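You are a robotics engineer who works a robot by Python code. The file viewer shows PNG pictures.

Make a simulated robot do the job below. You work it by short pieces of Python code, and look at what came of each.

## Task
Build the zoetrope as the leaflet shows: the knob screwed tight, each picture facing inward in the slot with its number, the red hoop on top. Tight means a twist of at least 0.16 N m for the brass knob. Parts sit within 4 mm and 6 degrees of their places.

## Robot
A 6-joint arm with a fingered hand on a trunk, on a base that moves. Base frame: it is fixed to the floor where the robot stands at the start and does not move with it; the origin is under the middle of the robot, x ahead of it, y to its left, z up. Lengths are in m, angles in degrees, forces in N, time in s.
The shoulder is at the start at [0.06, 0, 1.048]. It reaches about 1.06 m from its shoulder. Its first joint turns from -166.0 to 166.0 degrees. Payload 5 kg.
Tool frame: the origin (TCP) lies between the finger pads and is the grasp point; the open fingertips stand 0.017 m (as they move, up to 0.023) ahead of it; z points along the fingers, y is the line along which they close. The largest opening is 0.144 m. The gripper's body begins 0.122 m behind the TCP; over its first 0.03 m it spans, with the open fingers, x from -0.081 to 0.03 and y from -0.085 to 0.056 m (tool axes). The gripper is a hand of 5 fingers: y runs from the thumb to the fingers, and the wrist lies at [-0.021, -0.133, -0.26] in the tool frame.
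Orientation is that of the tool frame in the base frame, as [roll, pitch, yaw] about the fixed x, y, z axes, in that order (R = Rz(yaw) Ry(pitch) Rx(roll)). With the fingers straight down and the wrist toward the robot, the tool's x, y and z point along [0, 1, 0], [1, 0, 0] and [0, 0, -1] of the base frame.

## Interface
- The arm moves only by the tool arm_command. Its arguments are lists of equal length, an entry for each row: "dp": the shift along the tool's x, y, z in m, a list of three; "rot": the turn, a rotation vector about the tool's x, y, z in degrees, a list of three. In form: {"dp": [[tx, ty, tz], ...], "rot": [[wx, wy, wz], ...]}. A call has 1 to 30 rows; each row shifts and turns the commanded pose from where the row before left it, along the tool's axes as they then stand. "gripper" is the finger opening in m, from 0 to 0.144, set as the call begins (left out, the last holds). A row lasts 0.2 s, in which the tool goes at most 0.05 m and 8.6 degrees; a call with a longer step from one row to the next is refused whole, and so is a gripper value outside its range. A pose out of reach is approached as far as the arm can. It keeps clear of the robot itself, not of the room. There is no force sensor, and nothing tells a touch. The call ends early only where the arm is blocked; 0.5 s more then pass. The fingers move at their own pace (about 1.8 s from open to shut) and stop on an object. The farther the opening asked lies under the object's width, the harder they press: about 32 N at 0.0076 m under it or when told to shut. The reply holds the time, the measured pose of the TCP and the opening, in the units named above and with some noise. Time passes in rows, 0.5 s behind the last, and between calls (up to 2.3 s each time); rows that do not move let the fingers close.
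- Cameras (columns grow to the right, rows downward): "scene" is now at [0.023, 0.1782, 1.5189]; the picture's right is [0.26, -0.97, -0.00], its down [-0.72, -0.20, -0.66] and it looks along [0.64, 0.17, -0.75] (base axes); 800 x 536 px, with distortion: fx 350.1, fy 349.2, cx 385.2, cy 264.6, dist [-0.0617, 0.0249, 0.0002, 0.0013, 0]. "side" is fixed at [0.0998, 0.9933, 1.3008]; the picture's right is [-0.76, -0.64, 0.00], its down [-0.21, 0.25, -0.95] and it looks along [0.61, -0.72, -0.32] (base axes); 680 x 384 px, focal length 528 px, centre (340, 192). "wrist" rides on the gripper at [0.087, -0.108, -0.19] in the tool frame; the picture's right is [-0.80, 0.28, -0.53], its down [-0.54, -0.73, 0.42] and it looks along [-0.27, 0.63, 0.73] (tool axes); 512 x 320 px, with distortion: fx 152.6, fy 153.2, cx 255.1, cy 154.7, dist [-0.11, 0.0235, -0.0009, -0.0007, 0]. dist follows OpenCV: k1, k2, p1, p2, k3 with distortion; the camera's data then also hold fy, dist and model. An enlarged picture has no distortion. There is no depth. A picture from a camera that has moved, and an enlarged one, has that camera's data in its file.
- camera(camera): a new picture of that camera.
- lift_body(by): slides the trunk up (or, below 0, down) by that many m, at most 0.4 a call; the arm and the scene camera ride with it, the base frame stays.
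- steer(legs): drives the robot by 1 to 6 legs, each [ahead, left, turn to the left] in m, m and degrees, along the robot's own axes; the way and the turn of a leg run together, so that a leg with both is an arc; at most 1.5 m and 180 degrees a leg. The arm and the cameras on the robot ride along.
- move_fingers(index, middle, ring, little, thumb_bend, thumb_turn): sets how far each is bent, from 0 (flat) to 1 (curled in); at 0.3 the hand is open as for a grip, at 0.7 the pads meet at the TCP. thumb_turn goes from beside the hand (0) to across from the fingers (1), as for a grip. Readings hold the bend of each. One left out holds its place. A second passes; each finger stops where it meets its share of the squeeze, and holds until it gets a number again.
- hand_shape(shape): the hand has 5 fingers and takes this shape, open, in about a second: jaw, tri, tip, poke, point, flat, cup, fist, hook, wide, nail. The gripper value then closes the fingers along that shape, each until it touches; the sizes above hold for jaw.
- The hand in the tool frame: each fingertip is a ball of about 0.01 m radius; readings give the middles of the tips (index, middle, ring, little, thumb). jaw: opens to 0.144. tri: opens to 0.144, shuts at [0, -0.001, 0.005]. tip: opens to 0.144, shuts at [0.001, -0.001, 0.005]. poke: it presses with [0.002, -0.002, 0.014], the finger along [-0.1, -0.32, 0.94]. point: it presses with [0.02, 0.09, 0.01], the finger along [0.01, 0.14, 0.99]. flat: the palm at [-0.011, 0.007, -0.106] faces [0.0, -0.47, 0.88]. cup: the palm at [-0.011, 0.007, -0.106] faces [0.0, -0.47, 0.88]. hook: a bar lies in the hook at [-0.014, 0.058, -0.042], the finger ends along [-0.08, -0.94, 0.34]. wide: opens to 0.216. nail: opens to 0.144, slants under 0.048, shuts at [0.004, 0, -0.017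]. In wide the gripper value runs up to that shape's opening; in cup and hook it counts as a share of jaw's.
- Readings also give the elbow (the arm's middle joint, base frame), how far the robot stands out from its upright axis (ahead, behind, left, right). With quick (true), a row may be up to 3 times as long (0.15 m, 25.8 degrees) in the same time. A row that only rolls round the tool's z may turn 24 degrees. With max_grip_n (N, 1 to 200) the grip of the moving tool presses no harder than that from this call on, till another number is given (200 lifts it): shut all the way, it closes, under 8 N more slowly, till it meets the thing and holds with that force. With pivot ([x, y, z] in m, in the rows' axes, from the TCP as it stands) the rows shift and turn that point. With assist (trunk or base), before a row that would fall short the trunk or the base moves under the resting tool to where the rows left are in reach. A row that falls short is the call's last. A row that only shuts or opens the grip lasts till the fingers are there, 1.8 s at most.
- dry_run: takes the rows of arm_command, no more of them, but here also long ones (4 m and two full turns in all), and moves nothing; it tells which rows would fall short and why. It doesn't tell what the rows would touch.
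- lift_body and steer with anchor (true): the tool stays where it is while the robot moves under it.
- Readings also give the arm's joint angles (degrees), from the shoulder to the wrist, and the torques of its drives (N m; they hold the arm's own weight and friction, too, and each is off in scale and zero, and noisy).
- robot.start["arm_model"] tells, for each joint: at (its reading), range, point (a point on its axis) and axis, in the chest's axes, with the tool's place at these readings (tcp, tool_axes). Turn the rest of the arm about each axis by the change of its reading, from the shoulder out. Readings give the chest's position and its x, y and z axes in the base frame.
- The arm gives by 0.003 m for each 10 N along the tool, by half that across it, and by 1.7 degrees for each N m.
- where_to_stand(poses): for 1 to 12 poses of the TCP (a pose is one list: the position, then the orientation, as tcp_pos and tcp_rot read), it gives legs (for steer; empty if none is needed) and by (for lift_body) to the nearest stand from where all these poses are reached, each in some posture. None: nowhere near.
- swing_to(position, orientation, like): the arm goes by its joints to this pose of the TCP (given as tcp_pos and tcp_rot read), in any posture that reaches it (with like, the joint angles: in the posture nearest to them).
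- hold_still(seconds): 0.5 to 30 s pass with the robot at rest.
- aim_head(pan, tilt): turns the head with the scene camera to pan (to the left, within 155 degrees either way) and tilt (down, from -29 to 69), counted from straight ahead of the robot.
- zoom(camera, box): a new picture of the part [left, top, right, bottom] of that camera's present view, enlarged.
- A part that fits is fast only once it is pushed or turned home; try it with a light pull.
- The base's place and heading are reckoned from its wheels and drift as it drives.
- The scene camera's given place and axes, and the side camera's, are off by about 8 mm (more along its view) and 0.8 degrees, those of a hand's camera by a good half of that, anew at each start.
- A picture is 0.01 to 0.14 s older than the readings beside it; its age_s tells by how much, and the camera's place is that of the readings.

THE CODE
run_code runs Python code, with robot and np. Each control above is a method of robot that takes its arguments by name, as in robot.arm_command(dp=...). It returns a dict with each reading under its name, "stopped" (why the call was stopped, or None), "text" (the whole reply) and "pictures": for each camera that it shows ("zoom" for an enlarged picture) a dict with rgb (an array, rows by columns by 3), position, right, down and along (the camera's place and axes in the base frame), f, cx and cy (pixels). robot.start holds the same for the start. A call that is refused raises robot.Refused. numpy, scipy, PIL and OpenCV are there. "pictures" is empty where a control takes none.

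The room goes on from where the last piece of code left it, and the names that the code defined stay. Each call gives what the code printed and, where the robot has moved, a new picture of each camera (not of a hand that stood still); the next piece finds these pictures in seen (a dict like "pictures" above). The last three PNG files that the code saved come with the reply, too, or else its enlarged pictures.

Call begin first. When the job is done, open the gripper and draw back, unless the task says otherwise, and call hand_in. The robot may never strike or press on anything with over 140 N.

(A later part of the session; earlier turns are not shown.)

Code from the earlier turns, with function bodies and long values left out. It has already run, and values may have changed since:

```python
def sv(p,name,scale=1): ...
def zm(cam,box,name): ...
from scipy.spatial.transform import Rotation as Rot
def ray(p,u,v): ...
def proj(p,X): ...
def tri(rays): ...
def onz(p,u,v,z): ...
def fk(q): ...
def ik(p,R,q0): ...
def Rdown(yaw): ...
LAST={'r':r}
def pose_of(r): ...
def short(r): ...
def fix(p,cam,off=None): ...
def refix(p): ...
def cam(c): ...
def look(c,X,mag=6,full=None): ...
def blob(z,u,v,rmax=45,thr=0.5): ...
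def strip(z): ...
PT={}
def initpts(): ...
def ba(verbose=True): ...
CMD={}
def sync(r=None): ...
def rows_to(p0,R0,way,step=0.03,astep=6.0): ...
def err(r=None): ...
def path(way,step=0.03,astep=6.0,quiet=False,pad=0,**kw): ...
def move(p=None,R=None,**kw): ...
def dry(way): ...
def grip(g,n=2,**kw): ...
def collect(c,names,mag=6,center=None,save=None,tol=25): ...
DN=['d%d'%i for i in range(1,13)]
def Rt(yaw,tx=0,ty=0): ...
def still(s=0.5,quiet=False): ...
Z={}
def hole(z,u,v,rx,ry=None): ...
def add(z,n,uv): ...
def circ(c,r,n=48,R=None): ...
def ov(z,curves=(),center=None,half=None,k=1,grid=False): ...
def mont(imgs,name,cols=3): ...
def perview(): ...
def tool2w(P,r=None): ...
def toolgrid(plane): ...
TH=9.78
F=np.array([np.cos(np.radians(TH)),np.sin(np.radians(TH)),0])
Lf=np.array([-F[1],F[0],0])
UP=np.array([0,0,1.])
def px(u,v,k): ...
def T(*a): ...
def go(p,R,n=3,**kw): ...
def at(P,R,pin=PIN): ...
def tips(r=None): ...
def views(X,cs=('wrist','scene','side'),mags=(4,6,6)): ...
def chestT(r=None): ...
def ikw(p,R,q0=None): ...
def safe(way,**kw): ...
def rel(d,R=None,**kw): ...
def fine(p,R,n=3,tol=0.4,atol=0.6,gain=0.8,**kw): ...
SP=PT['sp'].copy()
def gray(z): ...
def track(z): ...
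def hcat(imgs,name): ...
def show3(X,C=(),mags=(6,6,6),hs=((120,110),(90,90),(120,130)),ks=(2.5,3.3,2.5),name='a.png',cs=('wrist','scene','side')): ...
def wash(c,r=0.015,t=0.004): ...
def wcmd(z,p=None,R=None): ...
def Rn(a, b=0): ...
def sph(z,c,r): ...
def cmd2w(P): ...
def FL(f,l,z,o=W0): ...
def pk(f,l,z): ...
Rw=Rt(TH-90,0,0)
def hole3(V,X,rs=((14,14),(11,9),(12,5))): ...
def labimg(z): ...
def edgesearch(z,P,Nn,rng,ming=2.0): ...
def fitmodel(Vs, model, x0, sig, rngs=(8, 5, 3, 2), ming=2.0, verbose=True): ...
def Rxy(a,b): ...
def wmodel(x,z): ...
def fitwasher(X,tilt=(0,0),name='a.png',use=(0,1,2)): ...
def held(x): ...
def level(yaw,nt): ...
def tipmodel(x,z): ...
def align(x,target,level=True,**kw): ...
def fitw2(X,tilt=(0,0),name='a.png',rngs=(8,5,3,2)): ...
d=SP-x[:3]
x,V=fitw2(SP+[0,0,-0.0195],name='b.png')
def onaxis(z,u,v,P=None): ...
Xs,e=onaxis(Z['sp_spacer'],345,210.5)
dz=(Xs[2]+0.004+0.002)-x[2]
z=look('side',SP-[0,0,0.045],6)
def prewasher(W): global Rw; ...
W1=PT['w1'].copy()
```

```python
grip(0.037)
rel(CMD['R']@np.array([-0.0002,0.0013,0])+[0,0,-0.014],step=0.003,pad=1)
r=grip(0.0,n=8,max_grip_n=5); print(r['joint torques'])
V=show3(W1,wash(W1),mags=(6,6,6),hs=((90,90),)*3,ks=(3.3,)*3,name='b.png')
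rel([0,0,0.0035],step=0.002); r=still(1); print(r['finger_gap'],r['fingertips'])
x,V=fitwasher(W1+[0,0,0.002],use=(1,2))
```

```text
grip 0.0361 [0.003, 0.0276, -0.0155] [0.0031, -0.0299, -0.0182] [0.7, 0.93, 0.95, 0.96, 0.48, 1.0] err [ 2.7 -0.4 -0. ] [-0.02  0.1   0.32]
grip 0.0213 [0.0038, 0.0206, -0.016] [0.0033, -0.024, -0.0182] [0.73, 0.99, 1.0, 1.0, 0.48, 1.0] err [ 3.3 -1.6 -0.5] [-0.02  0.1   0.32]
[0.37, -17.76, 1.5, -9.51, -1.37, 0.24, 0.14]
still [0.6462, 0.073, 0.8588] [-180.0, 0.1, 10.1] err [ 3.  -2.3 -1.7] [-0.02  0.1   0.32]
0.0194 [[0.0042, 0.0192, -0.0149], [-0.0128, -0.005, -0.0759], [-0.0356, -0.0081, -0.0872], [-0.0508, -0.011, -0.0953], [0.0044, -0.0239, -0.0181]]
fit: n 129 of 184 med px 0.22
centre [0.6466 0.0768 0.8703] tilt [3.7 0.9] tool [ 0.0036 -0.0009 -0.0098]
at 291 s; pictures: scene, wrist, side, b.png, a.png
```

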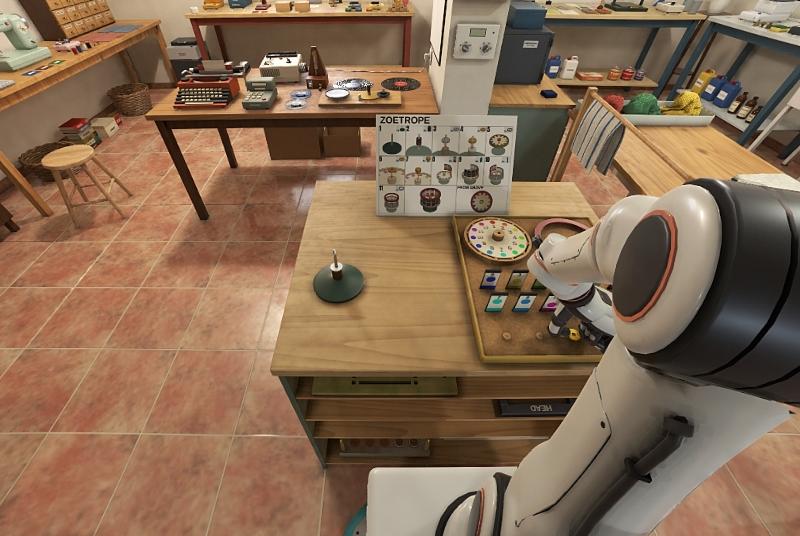

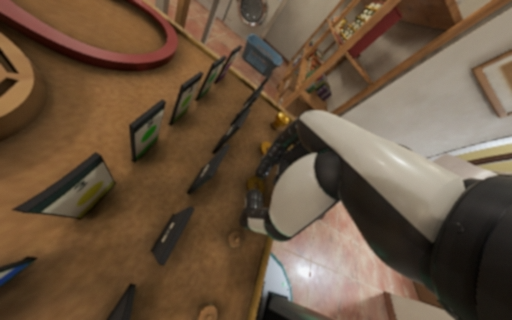

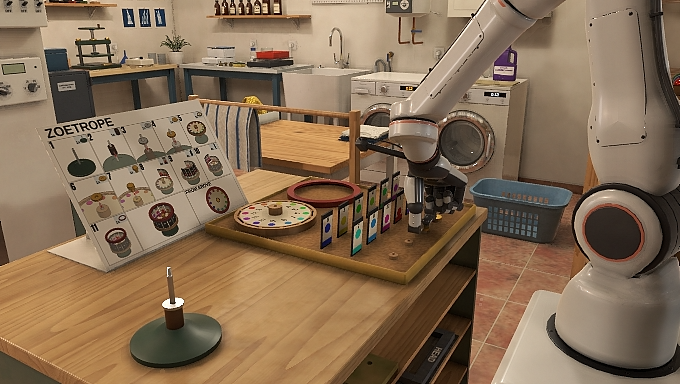

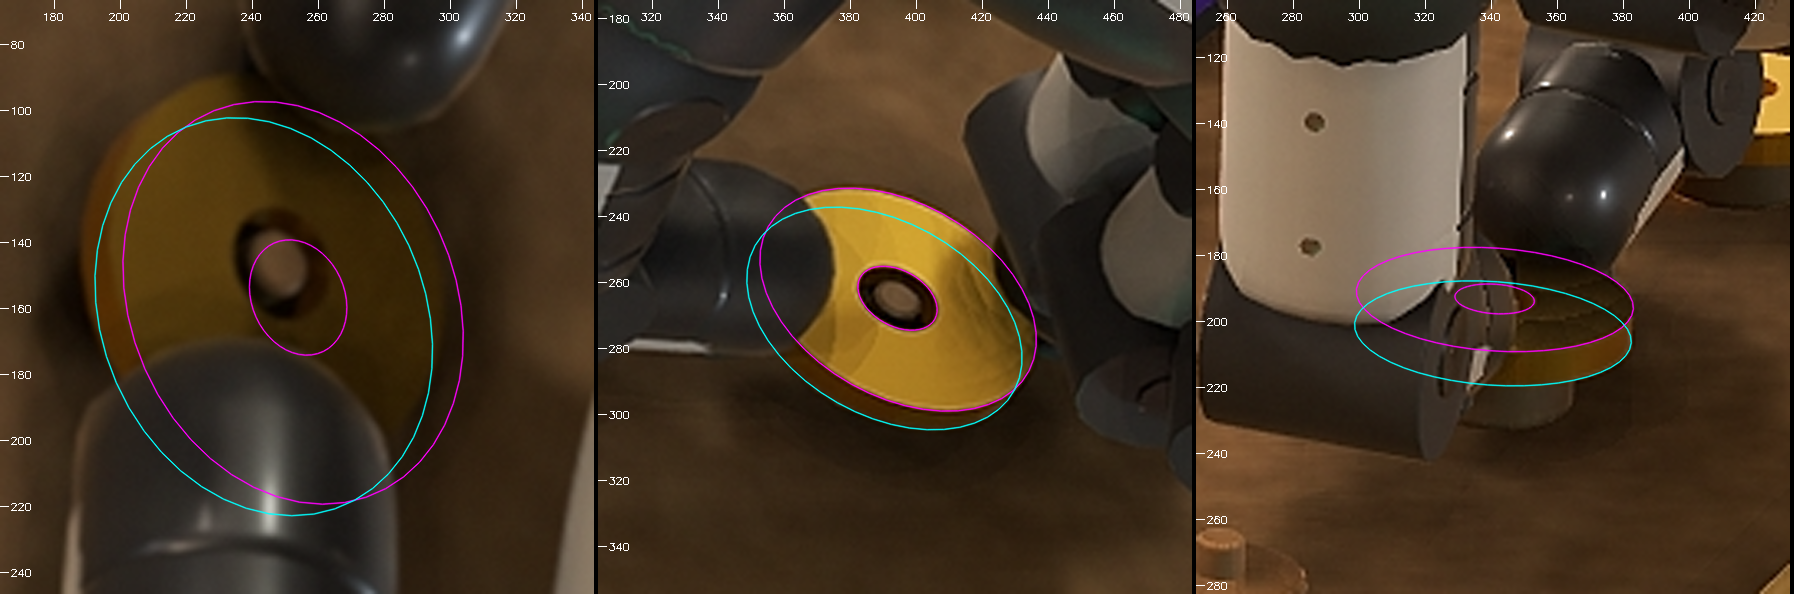

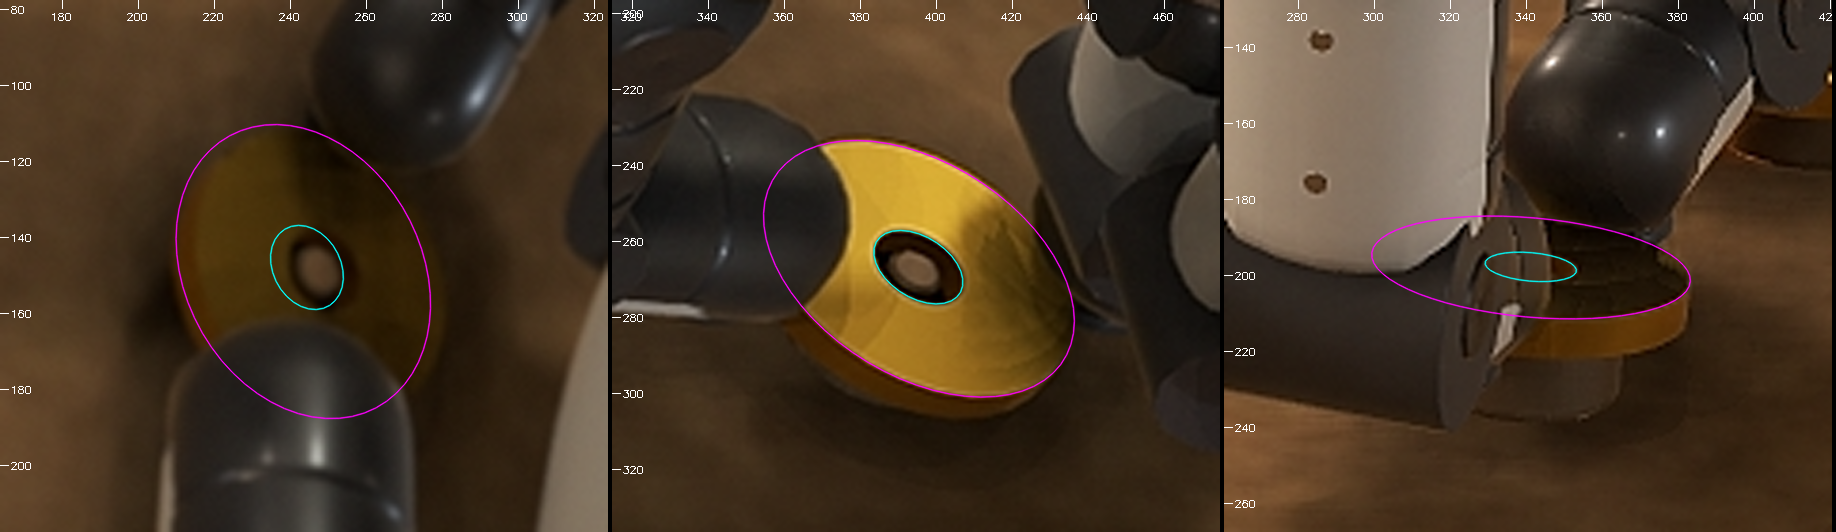

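```python
rel([0,0,0.003],step=0.0015); r=still(0.5,True); print(r['finger_gap'])
x,V=fitwasher(x[:3]+[0,0,0.002],x[3:],use=(1,2),name='b.png')
if x[2]>W1[2]+0.002:
    rel([0,0,0.010],step=0.003); r=still(1,True); print(r['finger_gap'])
    x,V=fitwasher(x[:3]+[0,0,0.01],x[3:],use=(1,2))
```

```text
0.0194
fit: n 128 of 184 med px 0.21
centre [0.6459 0.0774 0.8736] tilt [4.1 0.8] tool [ 0.003  -0.0016 -0.0101]
0.0194
fit: n 131 of 184 med px 0.2
centre [0.646  0.0767 0.8835] tilt [3.8 0.8] tool [ 0.003  -0.0009 -0.01  ]
at 294 s; pictures: scene, wrist, side, b.png, a.png
```

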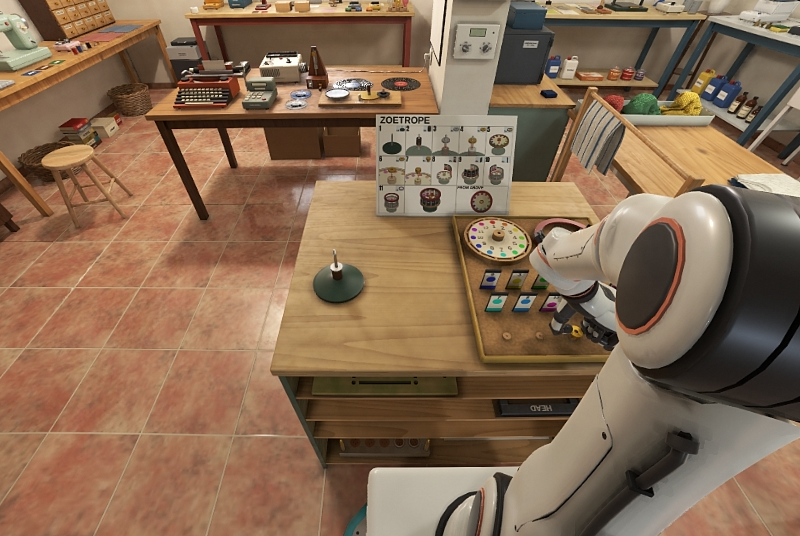

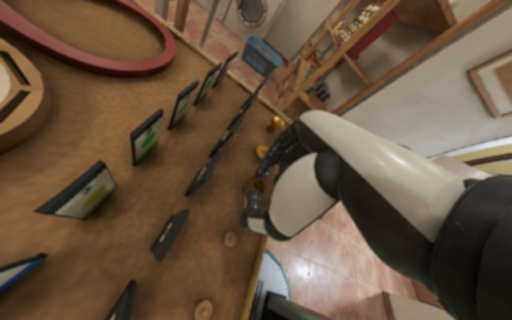

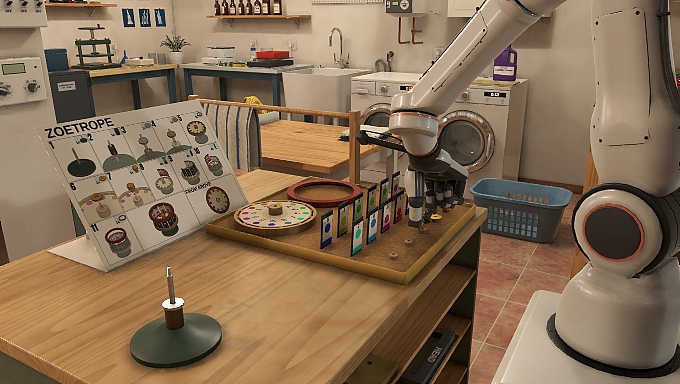

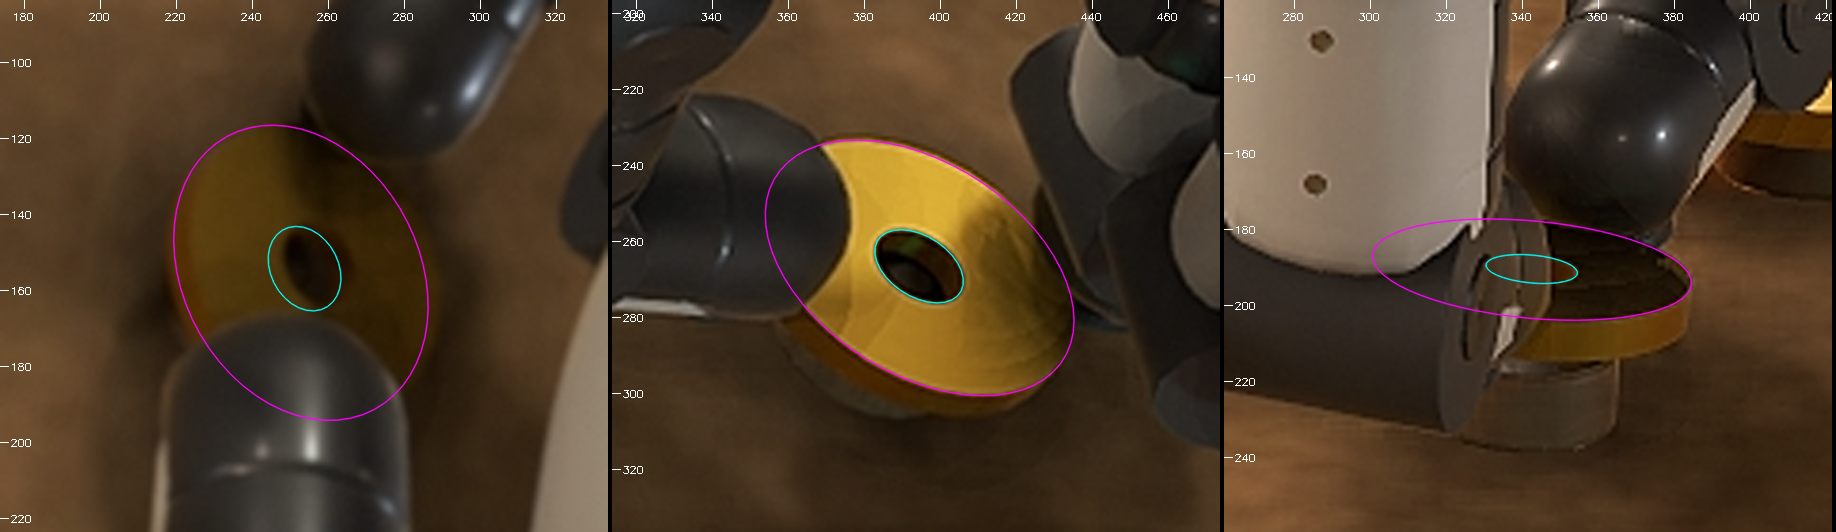

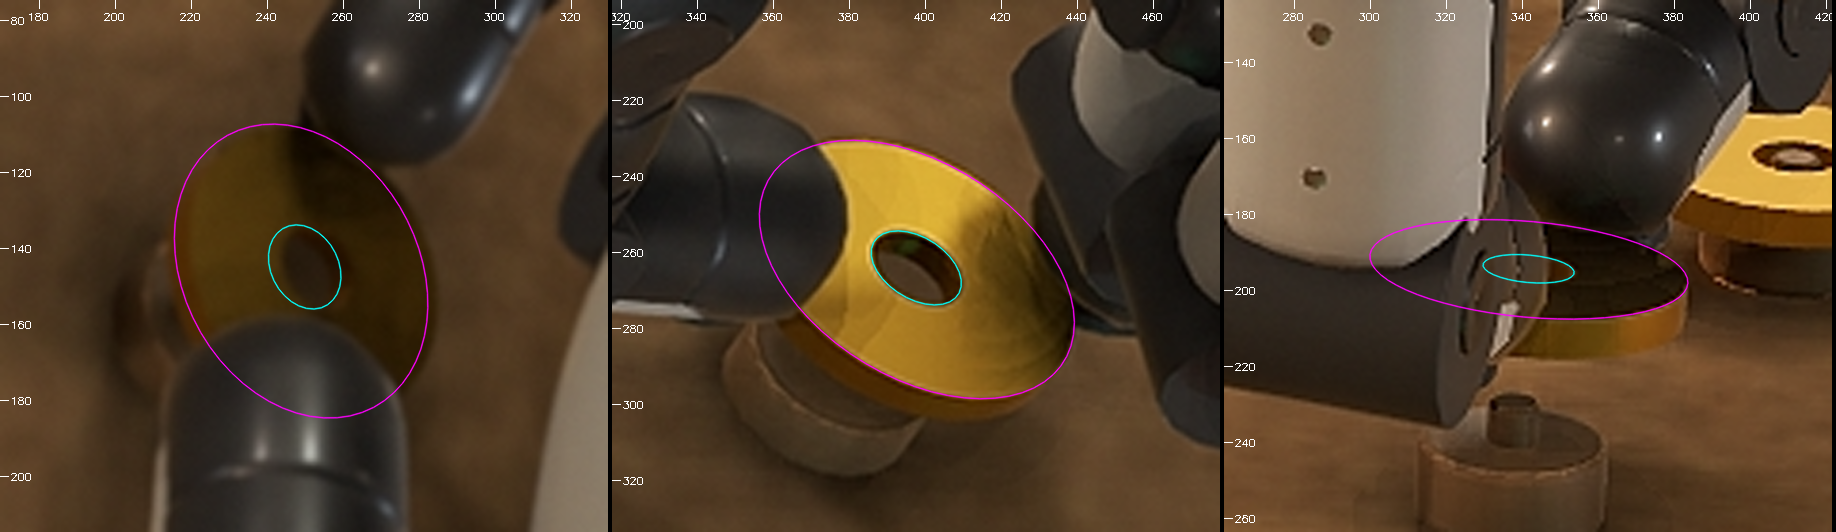

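```python
def carrywasher(x):
    ct,nt=held(x); Rp=level(70,nt)
    rel([0,0,0.12],step=0.015)
    safe([(at([0.68,0.35,1.03],level(-20,nt),ct),level(-20,nt)),(at(SP+[0,0,0.06],Rp,ct),Rp)],step=0.02,astep=5,quiet=True)
    move(at(SP+[0.001,0.0025,0.014],Rp,ct),Rp,step=0.008,pad=1)
    return fitw2(SP+[0,0,0.012],rngs=(12,8,5,3,2))
x,V=carrywasher(x)
```

```text
t=306.3 tcp=[0.7277, 0.6419, 0.9631] rot=[176.0, -0.1, 160.2] gap=0.0186 q=[-14.9, 17.8, 0.0, 100.3, 33.9, 46.8, -87.8] stop=None trunk=1.0479 err [-0.9 -1.4 -2.2] [ 0.07 -0.05  0.2 ]
fit: n 155 of 184 med px 0.24
rel tip [ 1.3   0.24 10.15] tilt [-1.3  1. ]
at 306 s; pictures: scene, wrist, side, a.png
```

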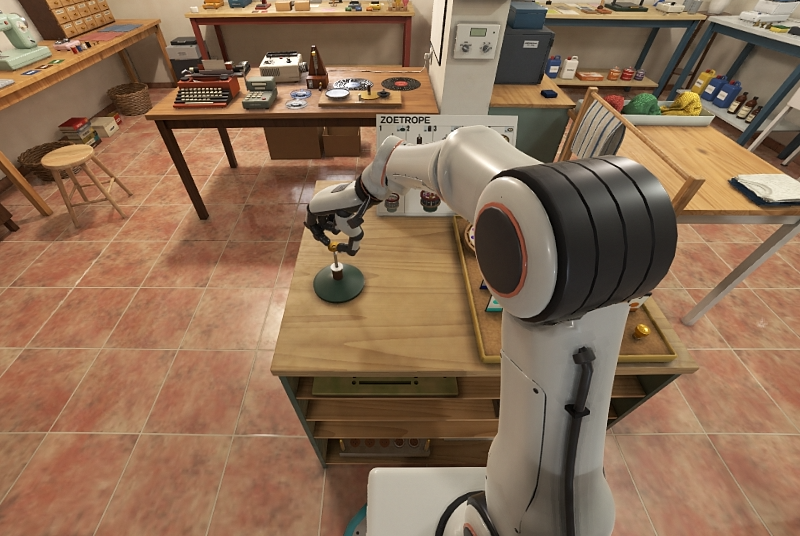

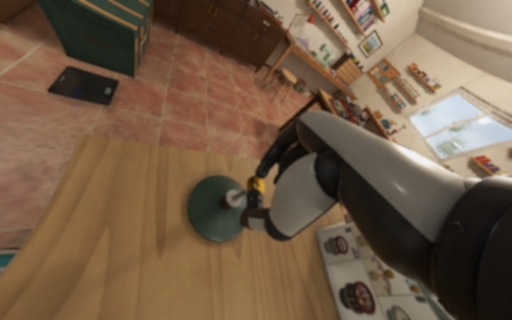

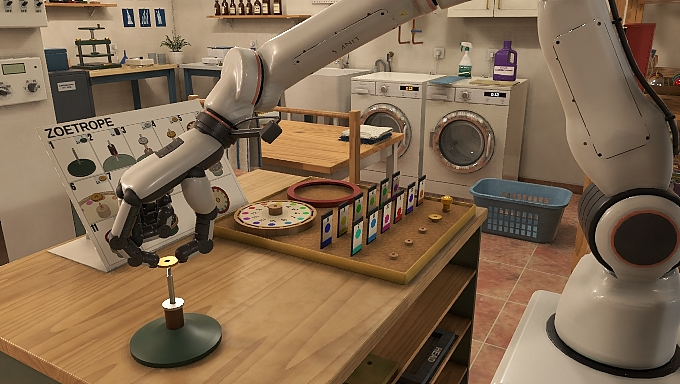

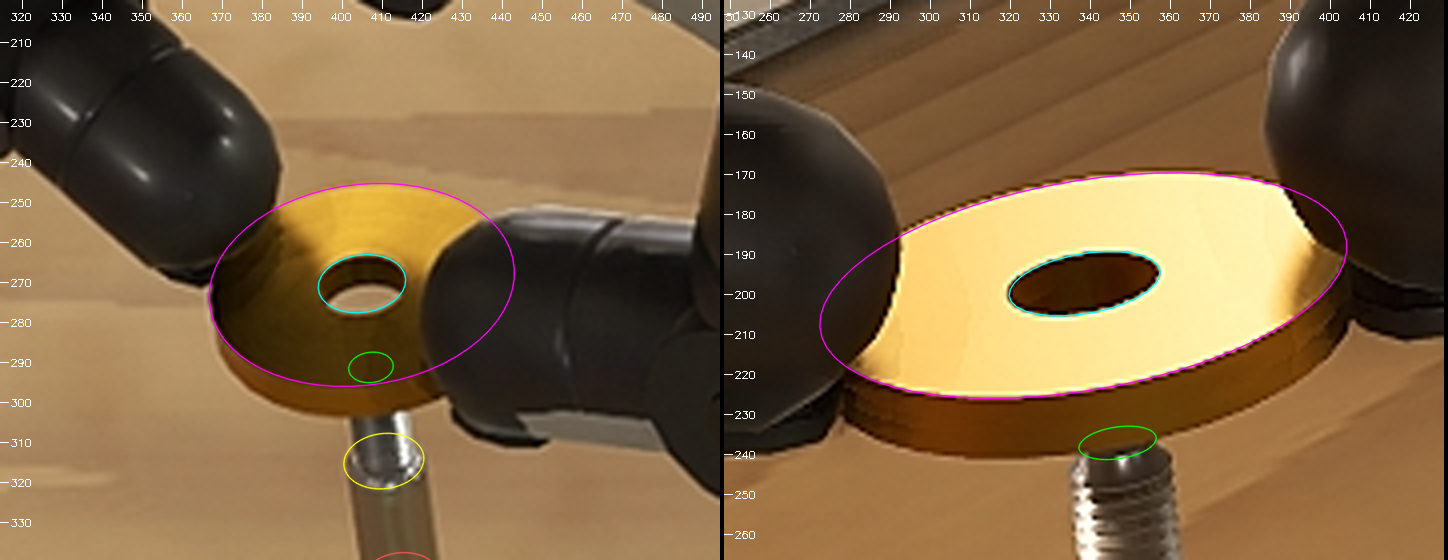

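```python
def threadwasher(x):
    align(x,SP+[0,0,0.0065]); x,V=fitw2(SP+[0,0,0.0065])
    d=SP-x[:3]; d[2]=0
    if np.linalg.norm(d)>0.0009:
        align(x,SP+[0,0,0.006],level=False); x,V=fitw2(SP+[0,0,0.006]); d=SP-x[:3]; d[2]=0
    assert np.linalg.norm(d)<0.001
    rel(d*0.7+[0,0,-0.011],step=0.002); x,V=fitw2(SP+[0,0,-0.0045],name='a.png'); return x
x=threadwasher(x)
d=SP-x[:3]; d[2]=0
rel(d*0.7+[0,0,-0.014],step=0.002); x,V=fitw2(x[:3]+[0,0,-0.014],name='b.png'); print(LAST['r']['finger_gap'])
```

```text
fit: n 154 of 184 med px 0.22
rel tip [ 0.62 -0.95  7.26] tilt [ 0.2 -0.1]
fit: n 152 of 184 med px 0.25
rel tip [-0.57  0.8   6.04] tilt [ 0.1 -0.1]
fit: n 148 of 184 med px 0.22
rel tip [ 0.22  0.04 -4.9 ] tilt [ 0.1 -0. ]
fit: n 131 of 184 med px 0.22
rel tip [ -0.38  -0.4  -19.06] tilt [ 0. -0.]
0.0182
at 311 s; pictures: scene, wrist, side, a.png, b.png
```

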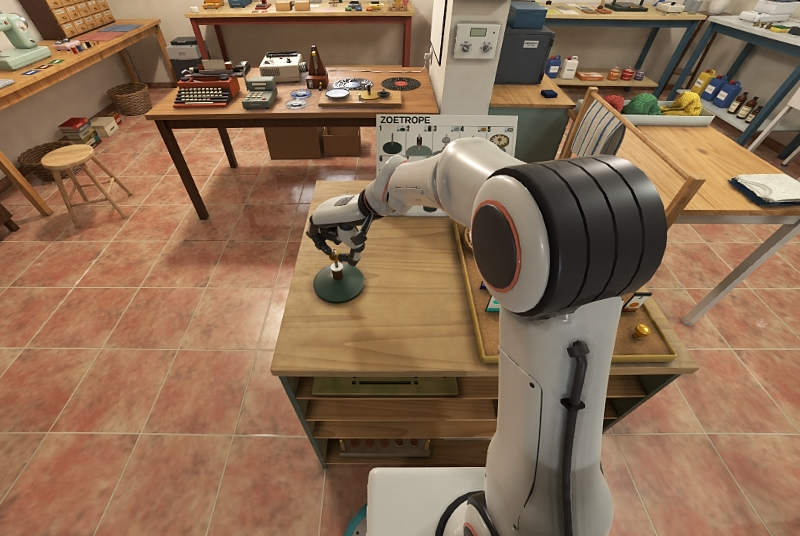

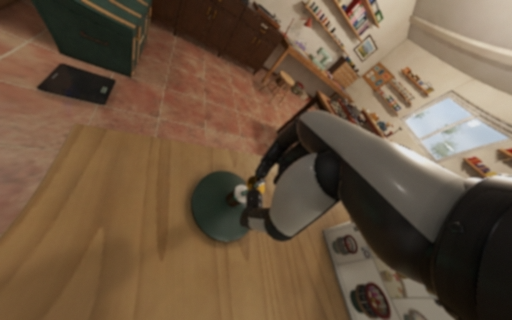

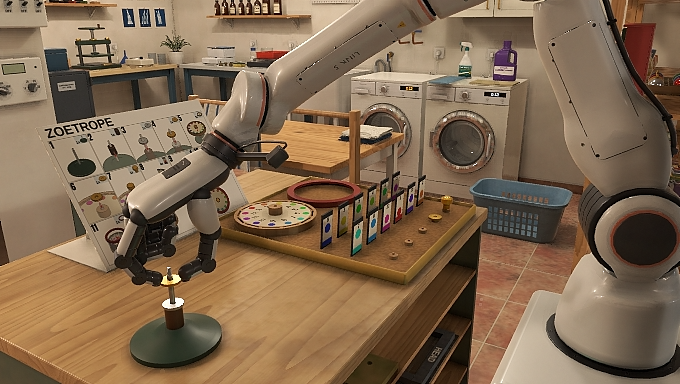

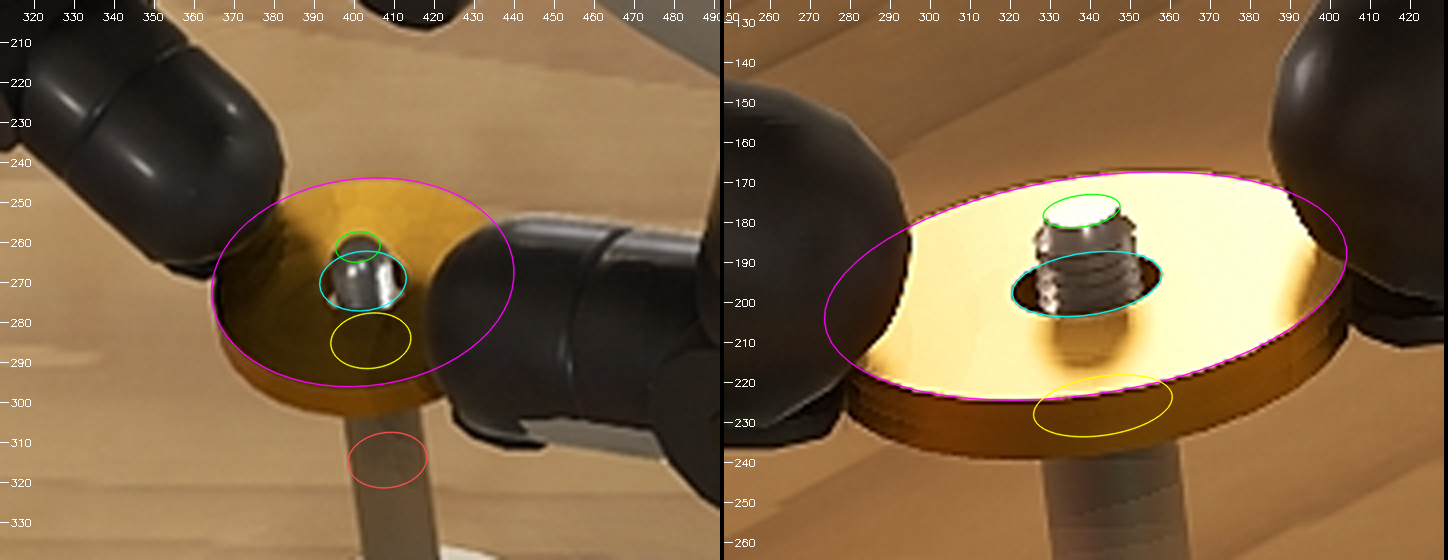

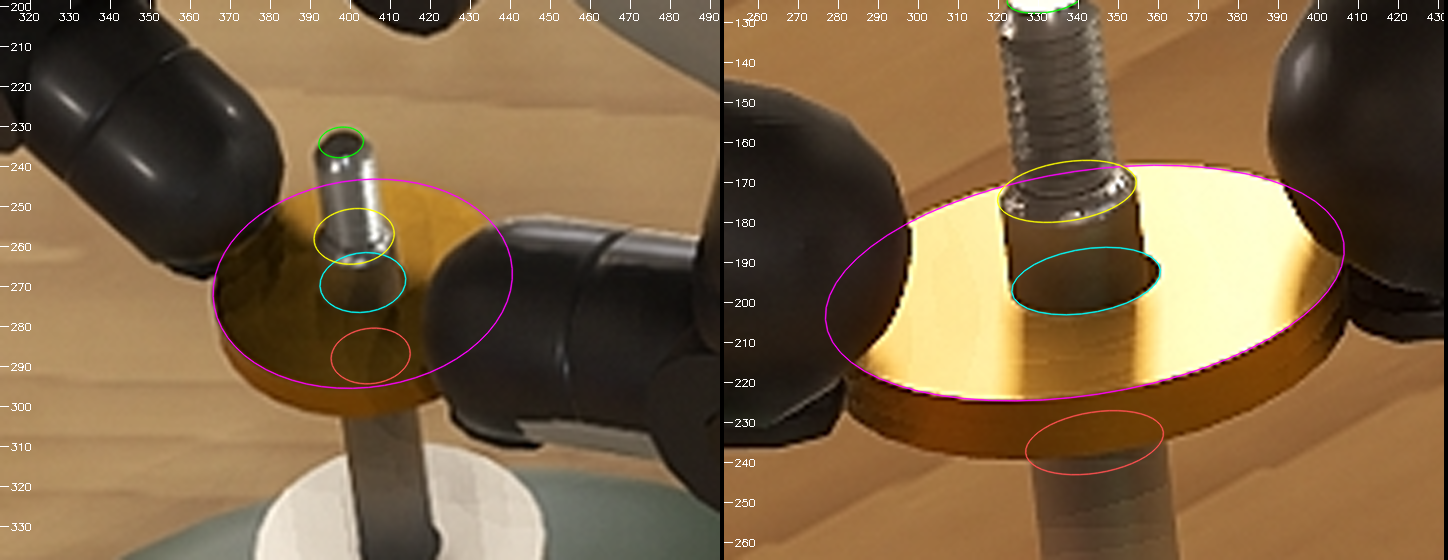

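```python
R2=CMD['R']@Rot.from_euler('y',5,degrees=True).as_matrix(); dR=R2@CMD['R'].T
move(x[:3]+dR@(CMD['p']-x[:3])+[0.0002,0.0002,-0.006],R2,step=0.003,astep=2,quiet=True)
rel([0,0,0.9105-(x[2]-0.006)],step=0.004); r=grip(0.044,n=4); rel([0,0,0.10],step=0.015)
z=look('side',SP-[0,0,0.04],6); sv(z,'a.png'); Z['st2']=z
robot.hand_shape(shape='tip'); grip(0.05,n=4)
DC=np.mean([PT[n] for n in DN],0); print(DC)
safe([([0.78,0.40,1.06],Rt(20)),([0.93,0.17,1.0],Rt(10))])
V=views(DC,mags=(2.5,6,6)); Z['disc']=V
mont([ov(V[0],k=2,grid=True)],'b.png'); hcat([ov(V[1],[],DC,(230,170),2,True),ov(V[2],[],DC,(270,130),1.8,True)],'c.png')
```

```text
grip 0.0435 [0.0024, 0.0322, -0.0157] [0.0016, -0.0345, -0.0176] [0.69, 0.93, 0.95, 0.96, 0.48, 1.0] err [-0.5 -2.1 -0.6] [0.2  0.28 0.31]
grip 0.0512 [0.0003, 0.0347, 0.006] [0.0001, -0.0355, 0.0033] [0.56, 0.93, 0.95, 0.96, 0.56, 1.0] err [ 0.8 -1.2 -1.3] [0.1  0.32 0.42]
[0.94387031 0.23282987 0.8727646 ]
t=325.7 tcp=[0.9329, 0.1685, 0.9967] rot=[-179.7, -0.5, 100.1] gap=0.0508 q=[24.1, 27.7, 0.0, 79.5, 10.1, 47.5, -49.2] stop=None trunk=1.0478 err [ 2.9 -1.5 -3.3] [0.44 0.38 0.1 ]
at 326 s; pictures: scene, wrist, side, a.png, b.png, c.png
```

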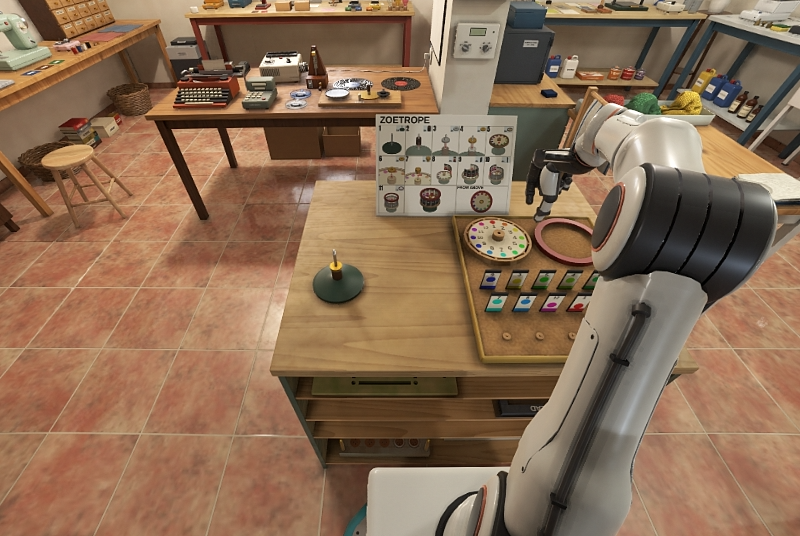

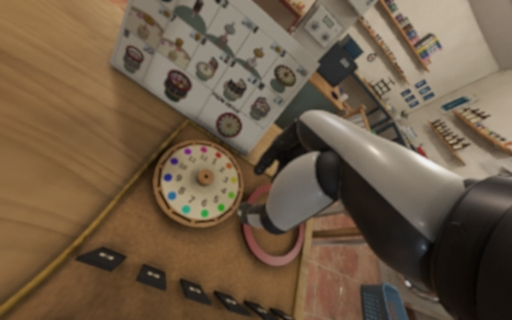

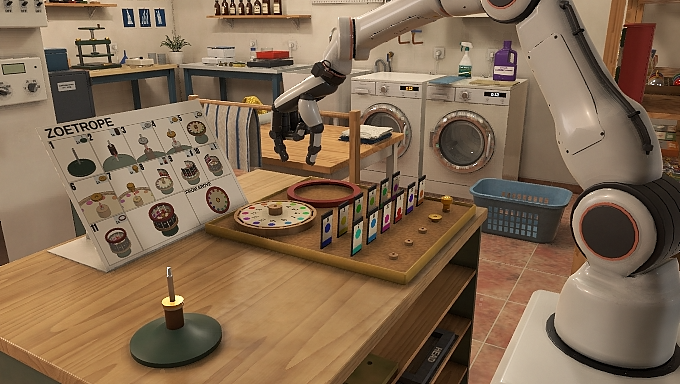

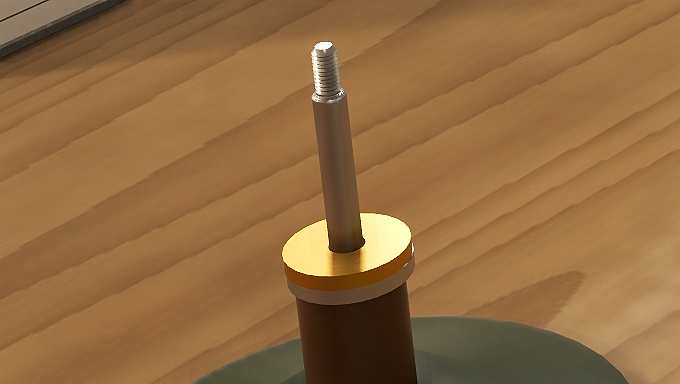

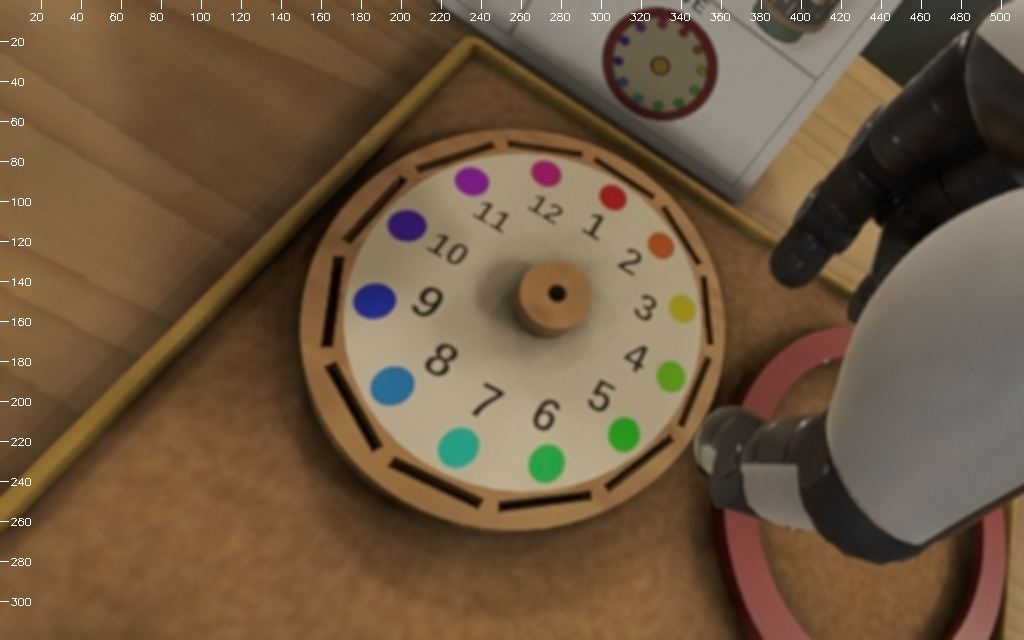

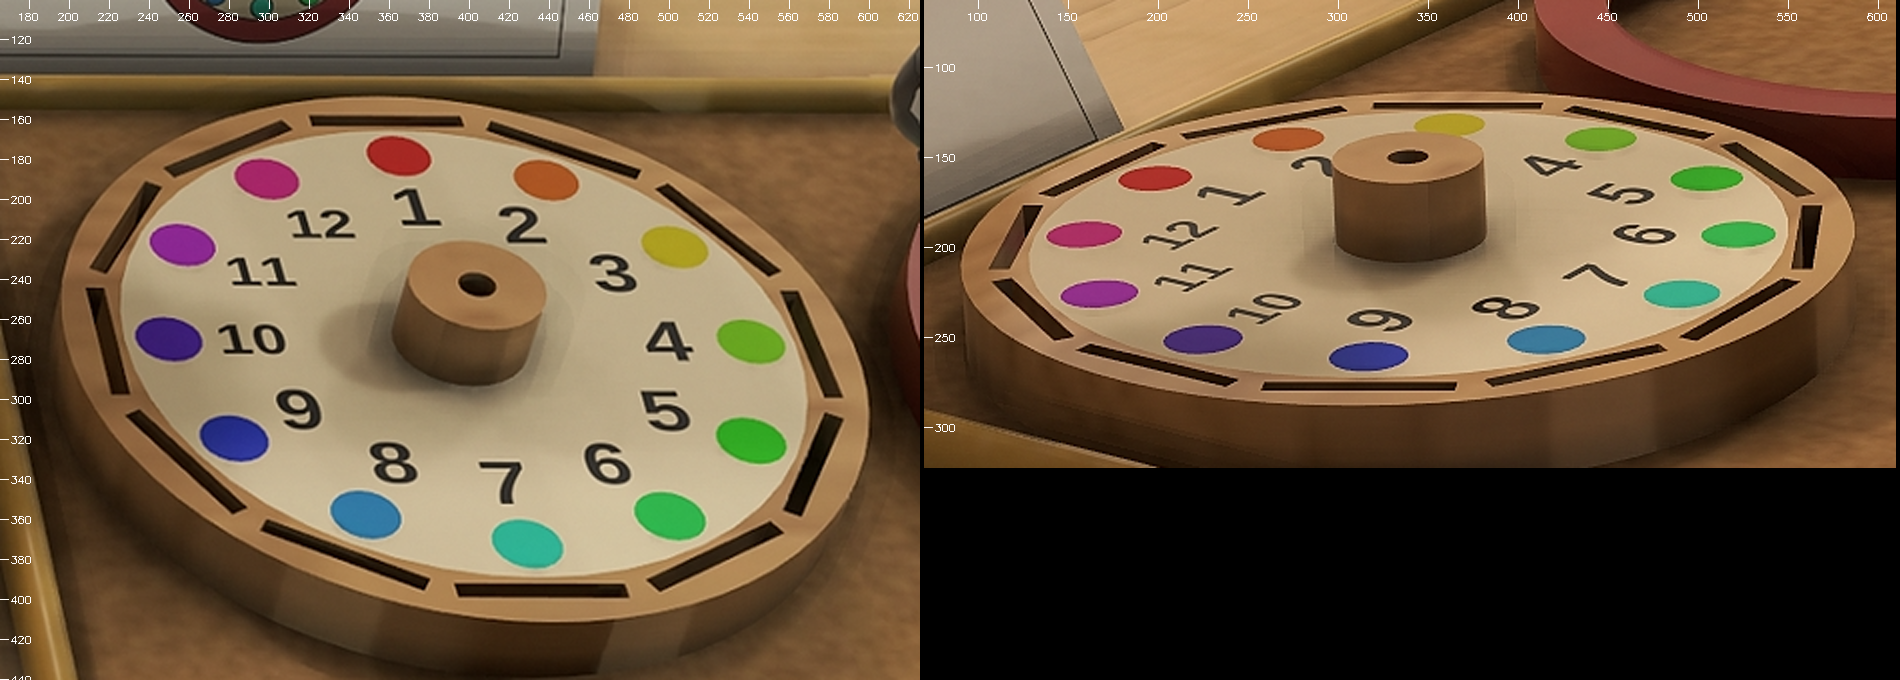

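```python
P=np.array([PT[n] for n in DN])-DC; print('dot r',np.linalg.norm(P,axis=1).round(4)); ang=np.degrees(np.arctan2(P[:,1],P[:,0])); print(((ang+30*np.arange(12)+180)%360-180).round(1))
RD=np.linalg.norm(P,axis=1).mean()
def seg(a,b,n): return np.array(a)+np.linspace(0.12,0.88,n)[:,None]*(np.array(b)-np.array(a))
def discR(x): return Rxy(x[3],x[4])@Rot.from_euler('z',x[5]).as_matrix()
def slotframe(x,k):
    R=discR(x)@Rot.from_euler('z',-30*(k-1),degrees=True).as_matrix(); return R   # columns: outward, tangent(ccw), up
DM=dict(ro=0.0945,rs=0.085,sl=0.040,sw=0.0055,rh=0.0155,hh=0.02)
def slotpoly(x,k,m=DM):
    R=slotframe(x,k); a,b=m['sw']/2,m['sl']/2
    return np.array([[m['rs']-a,-b,0],[m['rs']+a,-b,0],[m['rs']+a,b,0],[m['rs']-a,b,0],[m['rs']-a,-b,0]])@R.T+x[:3]
def dmodel(x,z,m=DM,slots=True,hub=True):
    R=discR(x); L=[circ(x[:3],m['ro'],120,R)]
    if hub: L+=[circ(x[:3]+R@UP*m['hh'],m['rh'],40,R),circ(x[:3]+R@UP*m['hh'],0.0043,20,R)]
    for k in range(1,13):
        L.append(circ(x[:3]+slotframe(x,k)[:,0]*RD,m.get('rdot',0.0075),16,R))
        if slots:
            Q=slotpoly(x,k,m); L+=[seg(Q[i],Q[i+1],2 if i%2==0 else 8) for i in range(4)]
    return L
H,e=T((V[1],(404,242.3)),(V[2],(339,149.5))); print(H-DC,e)
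a=onz(V[1],393,392.3,DC[2]);b=onz(V[1],480,398.8,DC[2]);print(((a-DC)@F,(a-DC)@Lf),((b-DC)@F,(b-DC)@Lf), np.linalg.norm(onz(V[1],440,411,DC[2])-DC))
keys=['ro','rs','sl','sw','rh','hh','rdot']
m0=dict(DM,rdot=0.0075,hh=(H-DC)[2],rs=-((a+b)/2-DC)@F,ro=np.linalg.norm(onz(V[1],440,411,DC[2])-DC),sl=abs((a-b)@Lf))
xx=fitmodel(V[1:],lambda x,z:dmodel(x,z,dict(zip(keys,x[6:]))),[*DC,0,0,np.radians(ang[0])]+[m0[k] for k in keys],[.001]*3+[.01]*3+[.001]*7,rngs=(4,3,2))
DM.update(dict(zip(keys,xx[6:]))); print(xx[:3],np.degrees(xx[3:6]),DM); XD=xx[:6]
hcat([ov(V[1],[(c,1) for c in dmodel(XD,None)],DC,(230,170),2),ov(V[2],[(c,1) for c in dmodel(XD,None)+[circ(DC-[0,0,0.016],DM['ro'])]],DC,(270,160),1.8)],'a.png')
```

```text
dot r [0.0698 0.0698 0.0695 0.0695 0.0696 0.0696 0.0697 0.0696 0.0696 0.0696
 0.0696 0.0696]
[ 9.9 10.  10.1 10.   9.9 10.  10.  10.1 10.1 10.  10.  10. ]
[-0.00033993  0.00029952  0.01805288] [0.26 0.26]
(np.float64(-0.08205893143892753), np.float64(0.01901703199964298)) (np.float64(-0.08579295403710116), np.float64(-0.019240814366545126)) 0.09367221803220394
fit: n 1265 of 1254 med px 0.25
[0.94389836 0.23291743 0.87251919] [-0.10814205  0.29510565  9.97116033] {'ro': np.float64(0.09418969229458758), 'rs': np.float64(0.08419911196333107), 'sl': np.float64(0.038506103687457306), 'sw': np.float64(0.004401656587624755), 'rh': np.float64(0.015992799885100713), 'hh': np.float64(0.017839404192370067), 'rdot': np.float64(0.007917154229640061)}
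at 326 s; pictures: a.png
```

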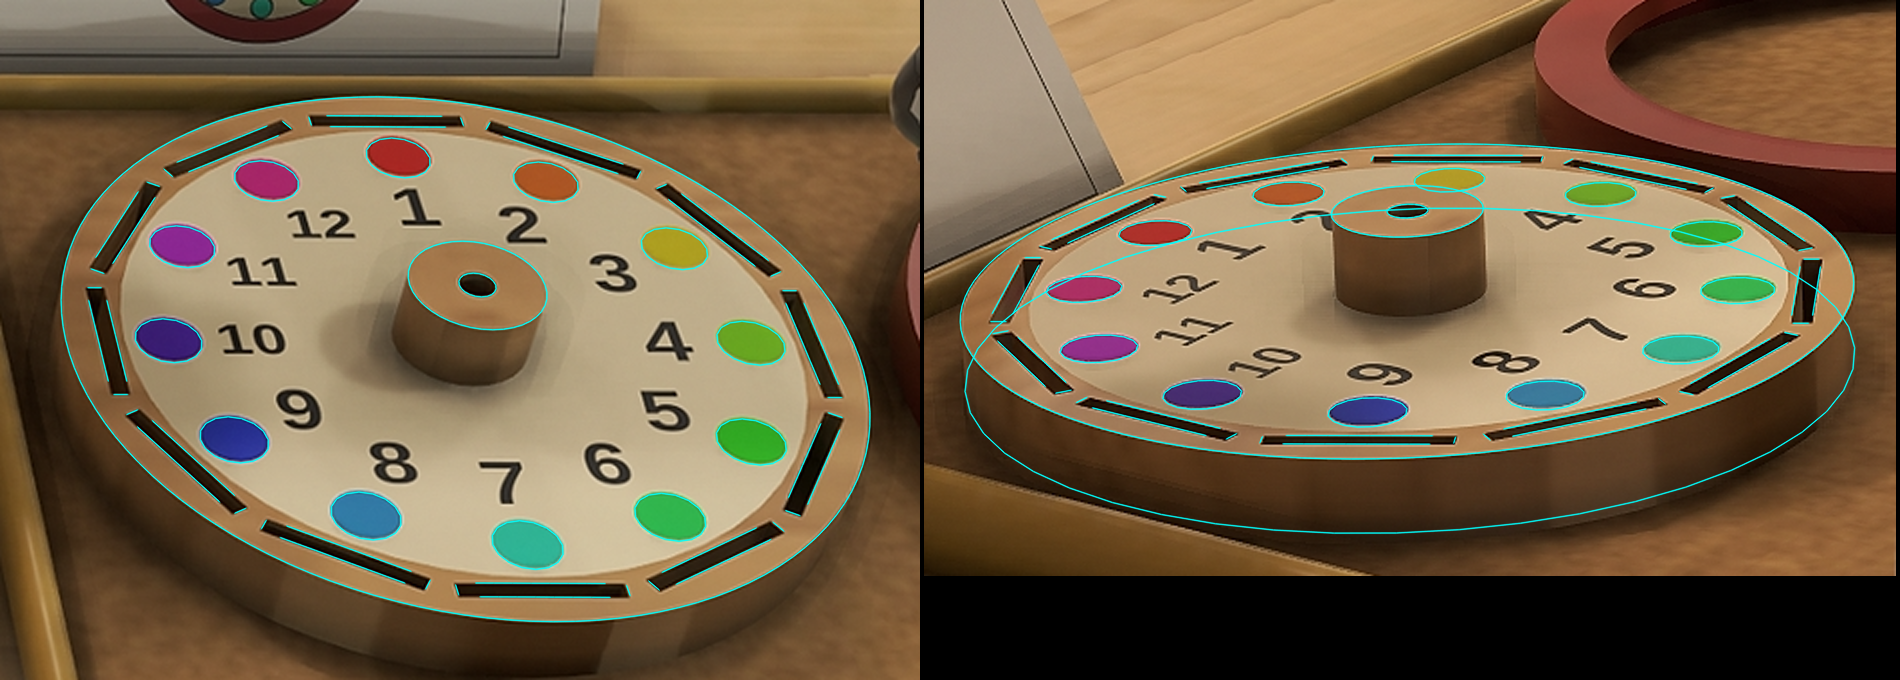

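```python
DC=XD[:3].copy()
robot.hand_shape(shape='tri'); still(1.0,True); r=grip(0.034,n=4); print(r['fingertips']); r=grip(0.048,n=4); print(r['fingertips'])
Rd=Rt(TH)
P=np.r_[DC[:2],0.93]+[-0.002,0.001,0]
safe([(P+[0,0,0.05],Rd)]); move(P,Rd,step=0.01,pad=1)
V=views(DC+[0,0,0.02],mags=(3,6,6)); V[0]=wcmd(V[0])
ft=cmd2w(np.array(LAST['r']['fingertips']))
C=[circ(DC+[0,0,DM['hh']],DM['rh']),circ(DC+[0,0,DM['hh']],0.0043)]+[(t[None],2) for t in ft]
hcat([ov(z,C,DC+[0,0,0.03],(120,130),2.5,True) for z in V],'a.png')
```

```text
grip 0.0336 [0.0124, 0.0271, 0.0059] [-0.0011, -0.0291, 0.0048] [0.6, 0.61, 0.95, 0.96, 0.6, 1.0] err [ 3.   1.2 -2.1] [0.18 0.13 0.  ]
[[0.0124, 0.0271, 0.0059], [-0.0114, 0.0276, 0.0053], [-0.0357, -0.0107, -0.0786], [-0.0515, -0.0118, -0.0881], [-0.0011, -0.0291, 0.0048]]
grip 0.0466 [0.0118, 0.0329, 0.0059] [-0.0001, -0.0352, 0.0038] [0.57, 0.57, 0.95, 0.96, 0.57, 1.0] err [ 3.   1.3 -2.1] [0.18 0.13 0.1 ]
[[0.0118, 0.0329, 0.0059], [-0.0117, 0.0342, 0.0062], [-0.0357, -0.0107, -0.0786], [-0.0515, -0.0118, -0.0881], [-0.0001, -0.0352, 0.0038]]
t=333.3 tcp=[0.9453, 0.2354, 0.9767] rot=[-179.8, -0.1, 100.0] gap=0.0466 q=[17.6, 28.3, 0.0, 81.4, 7.2, 41.9, -39.7] stop=None trunk=1.0478 err [ 3.4  1.5 -3.3] [0.06 0.21 0.22]
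t=334.6 tcp=[0.9449, 0.2335, 0.928] rot=[-179.9, -0.2, 100.1] gap=0.0466 q=[17.8, 30.7, 0.0, 84.9, 12.4, 35.4, -42.0] stop=None trunk=1.0478 err [ 3.  -0.4 -2. ] [0.18 0.13 0.32]
at 335 s; pictures: scene, wrist, side, a.png
```

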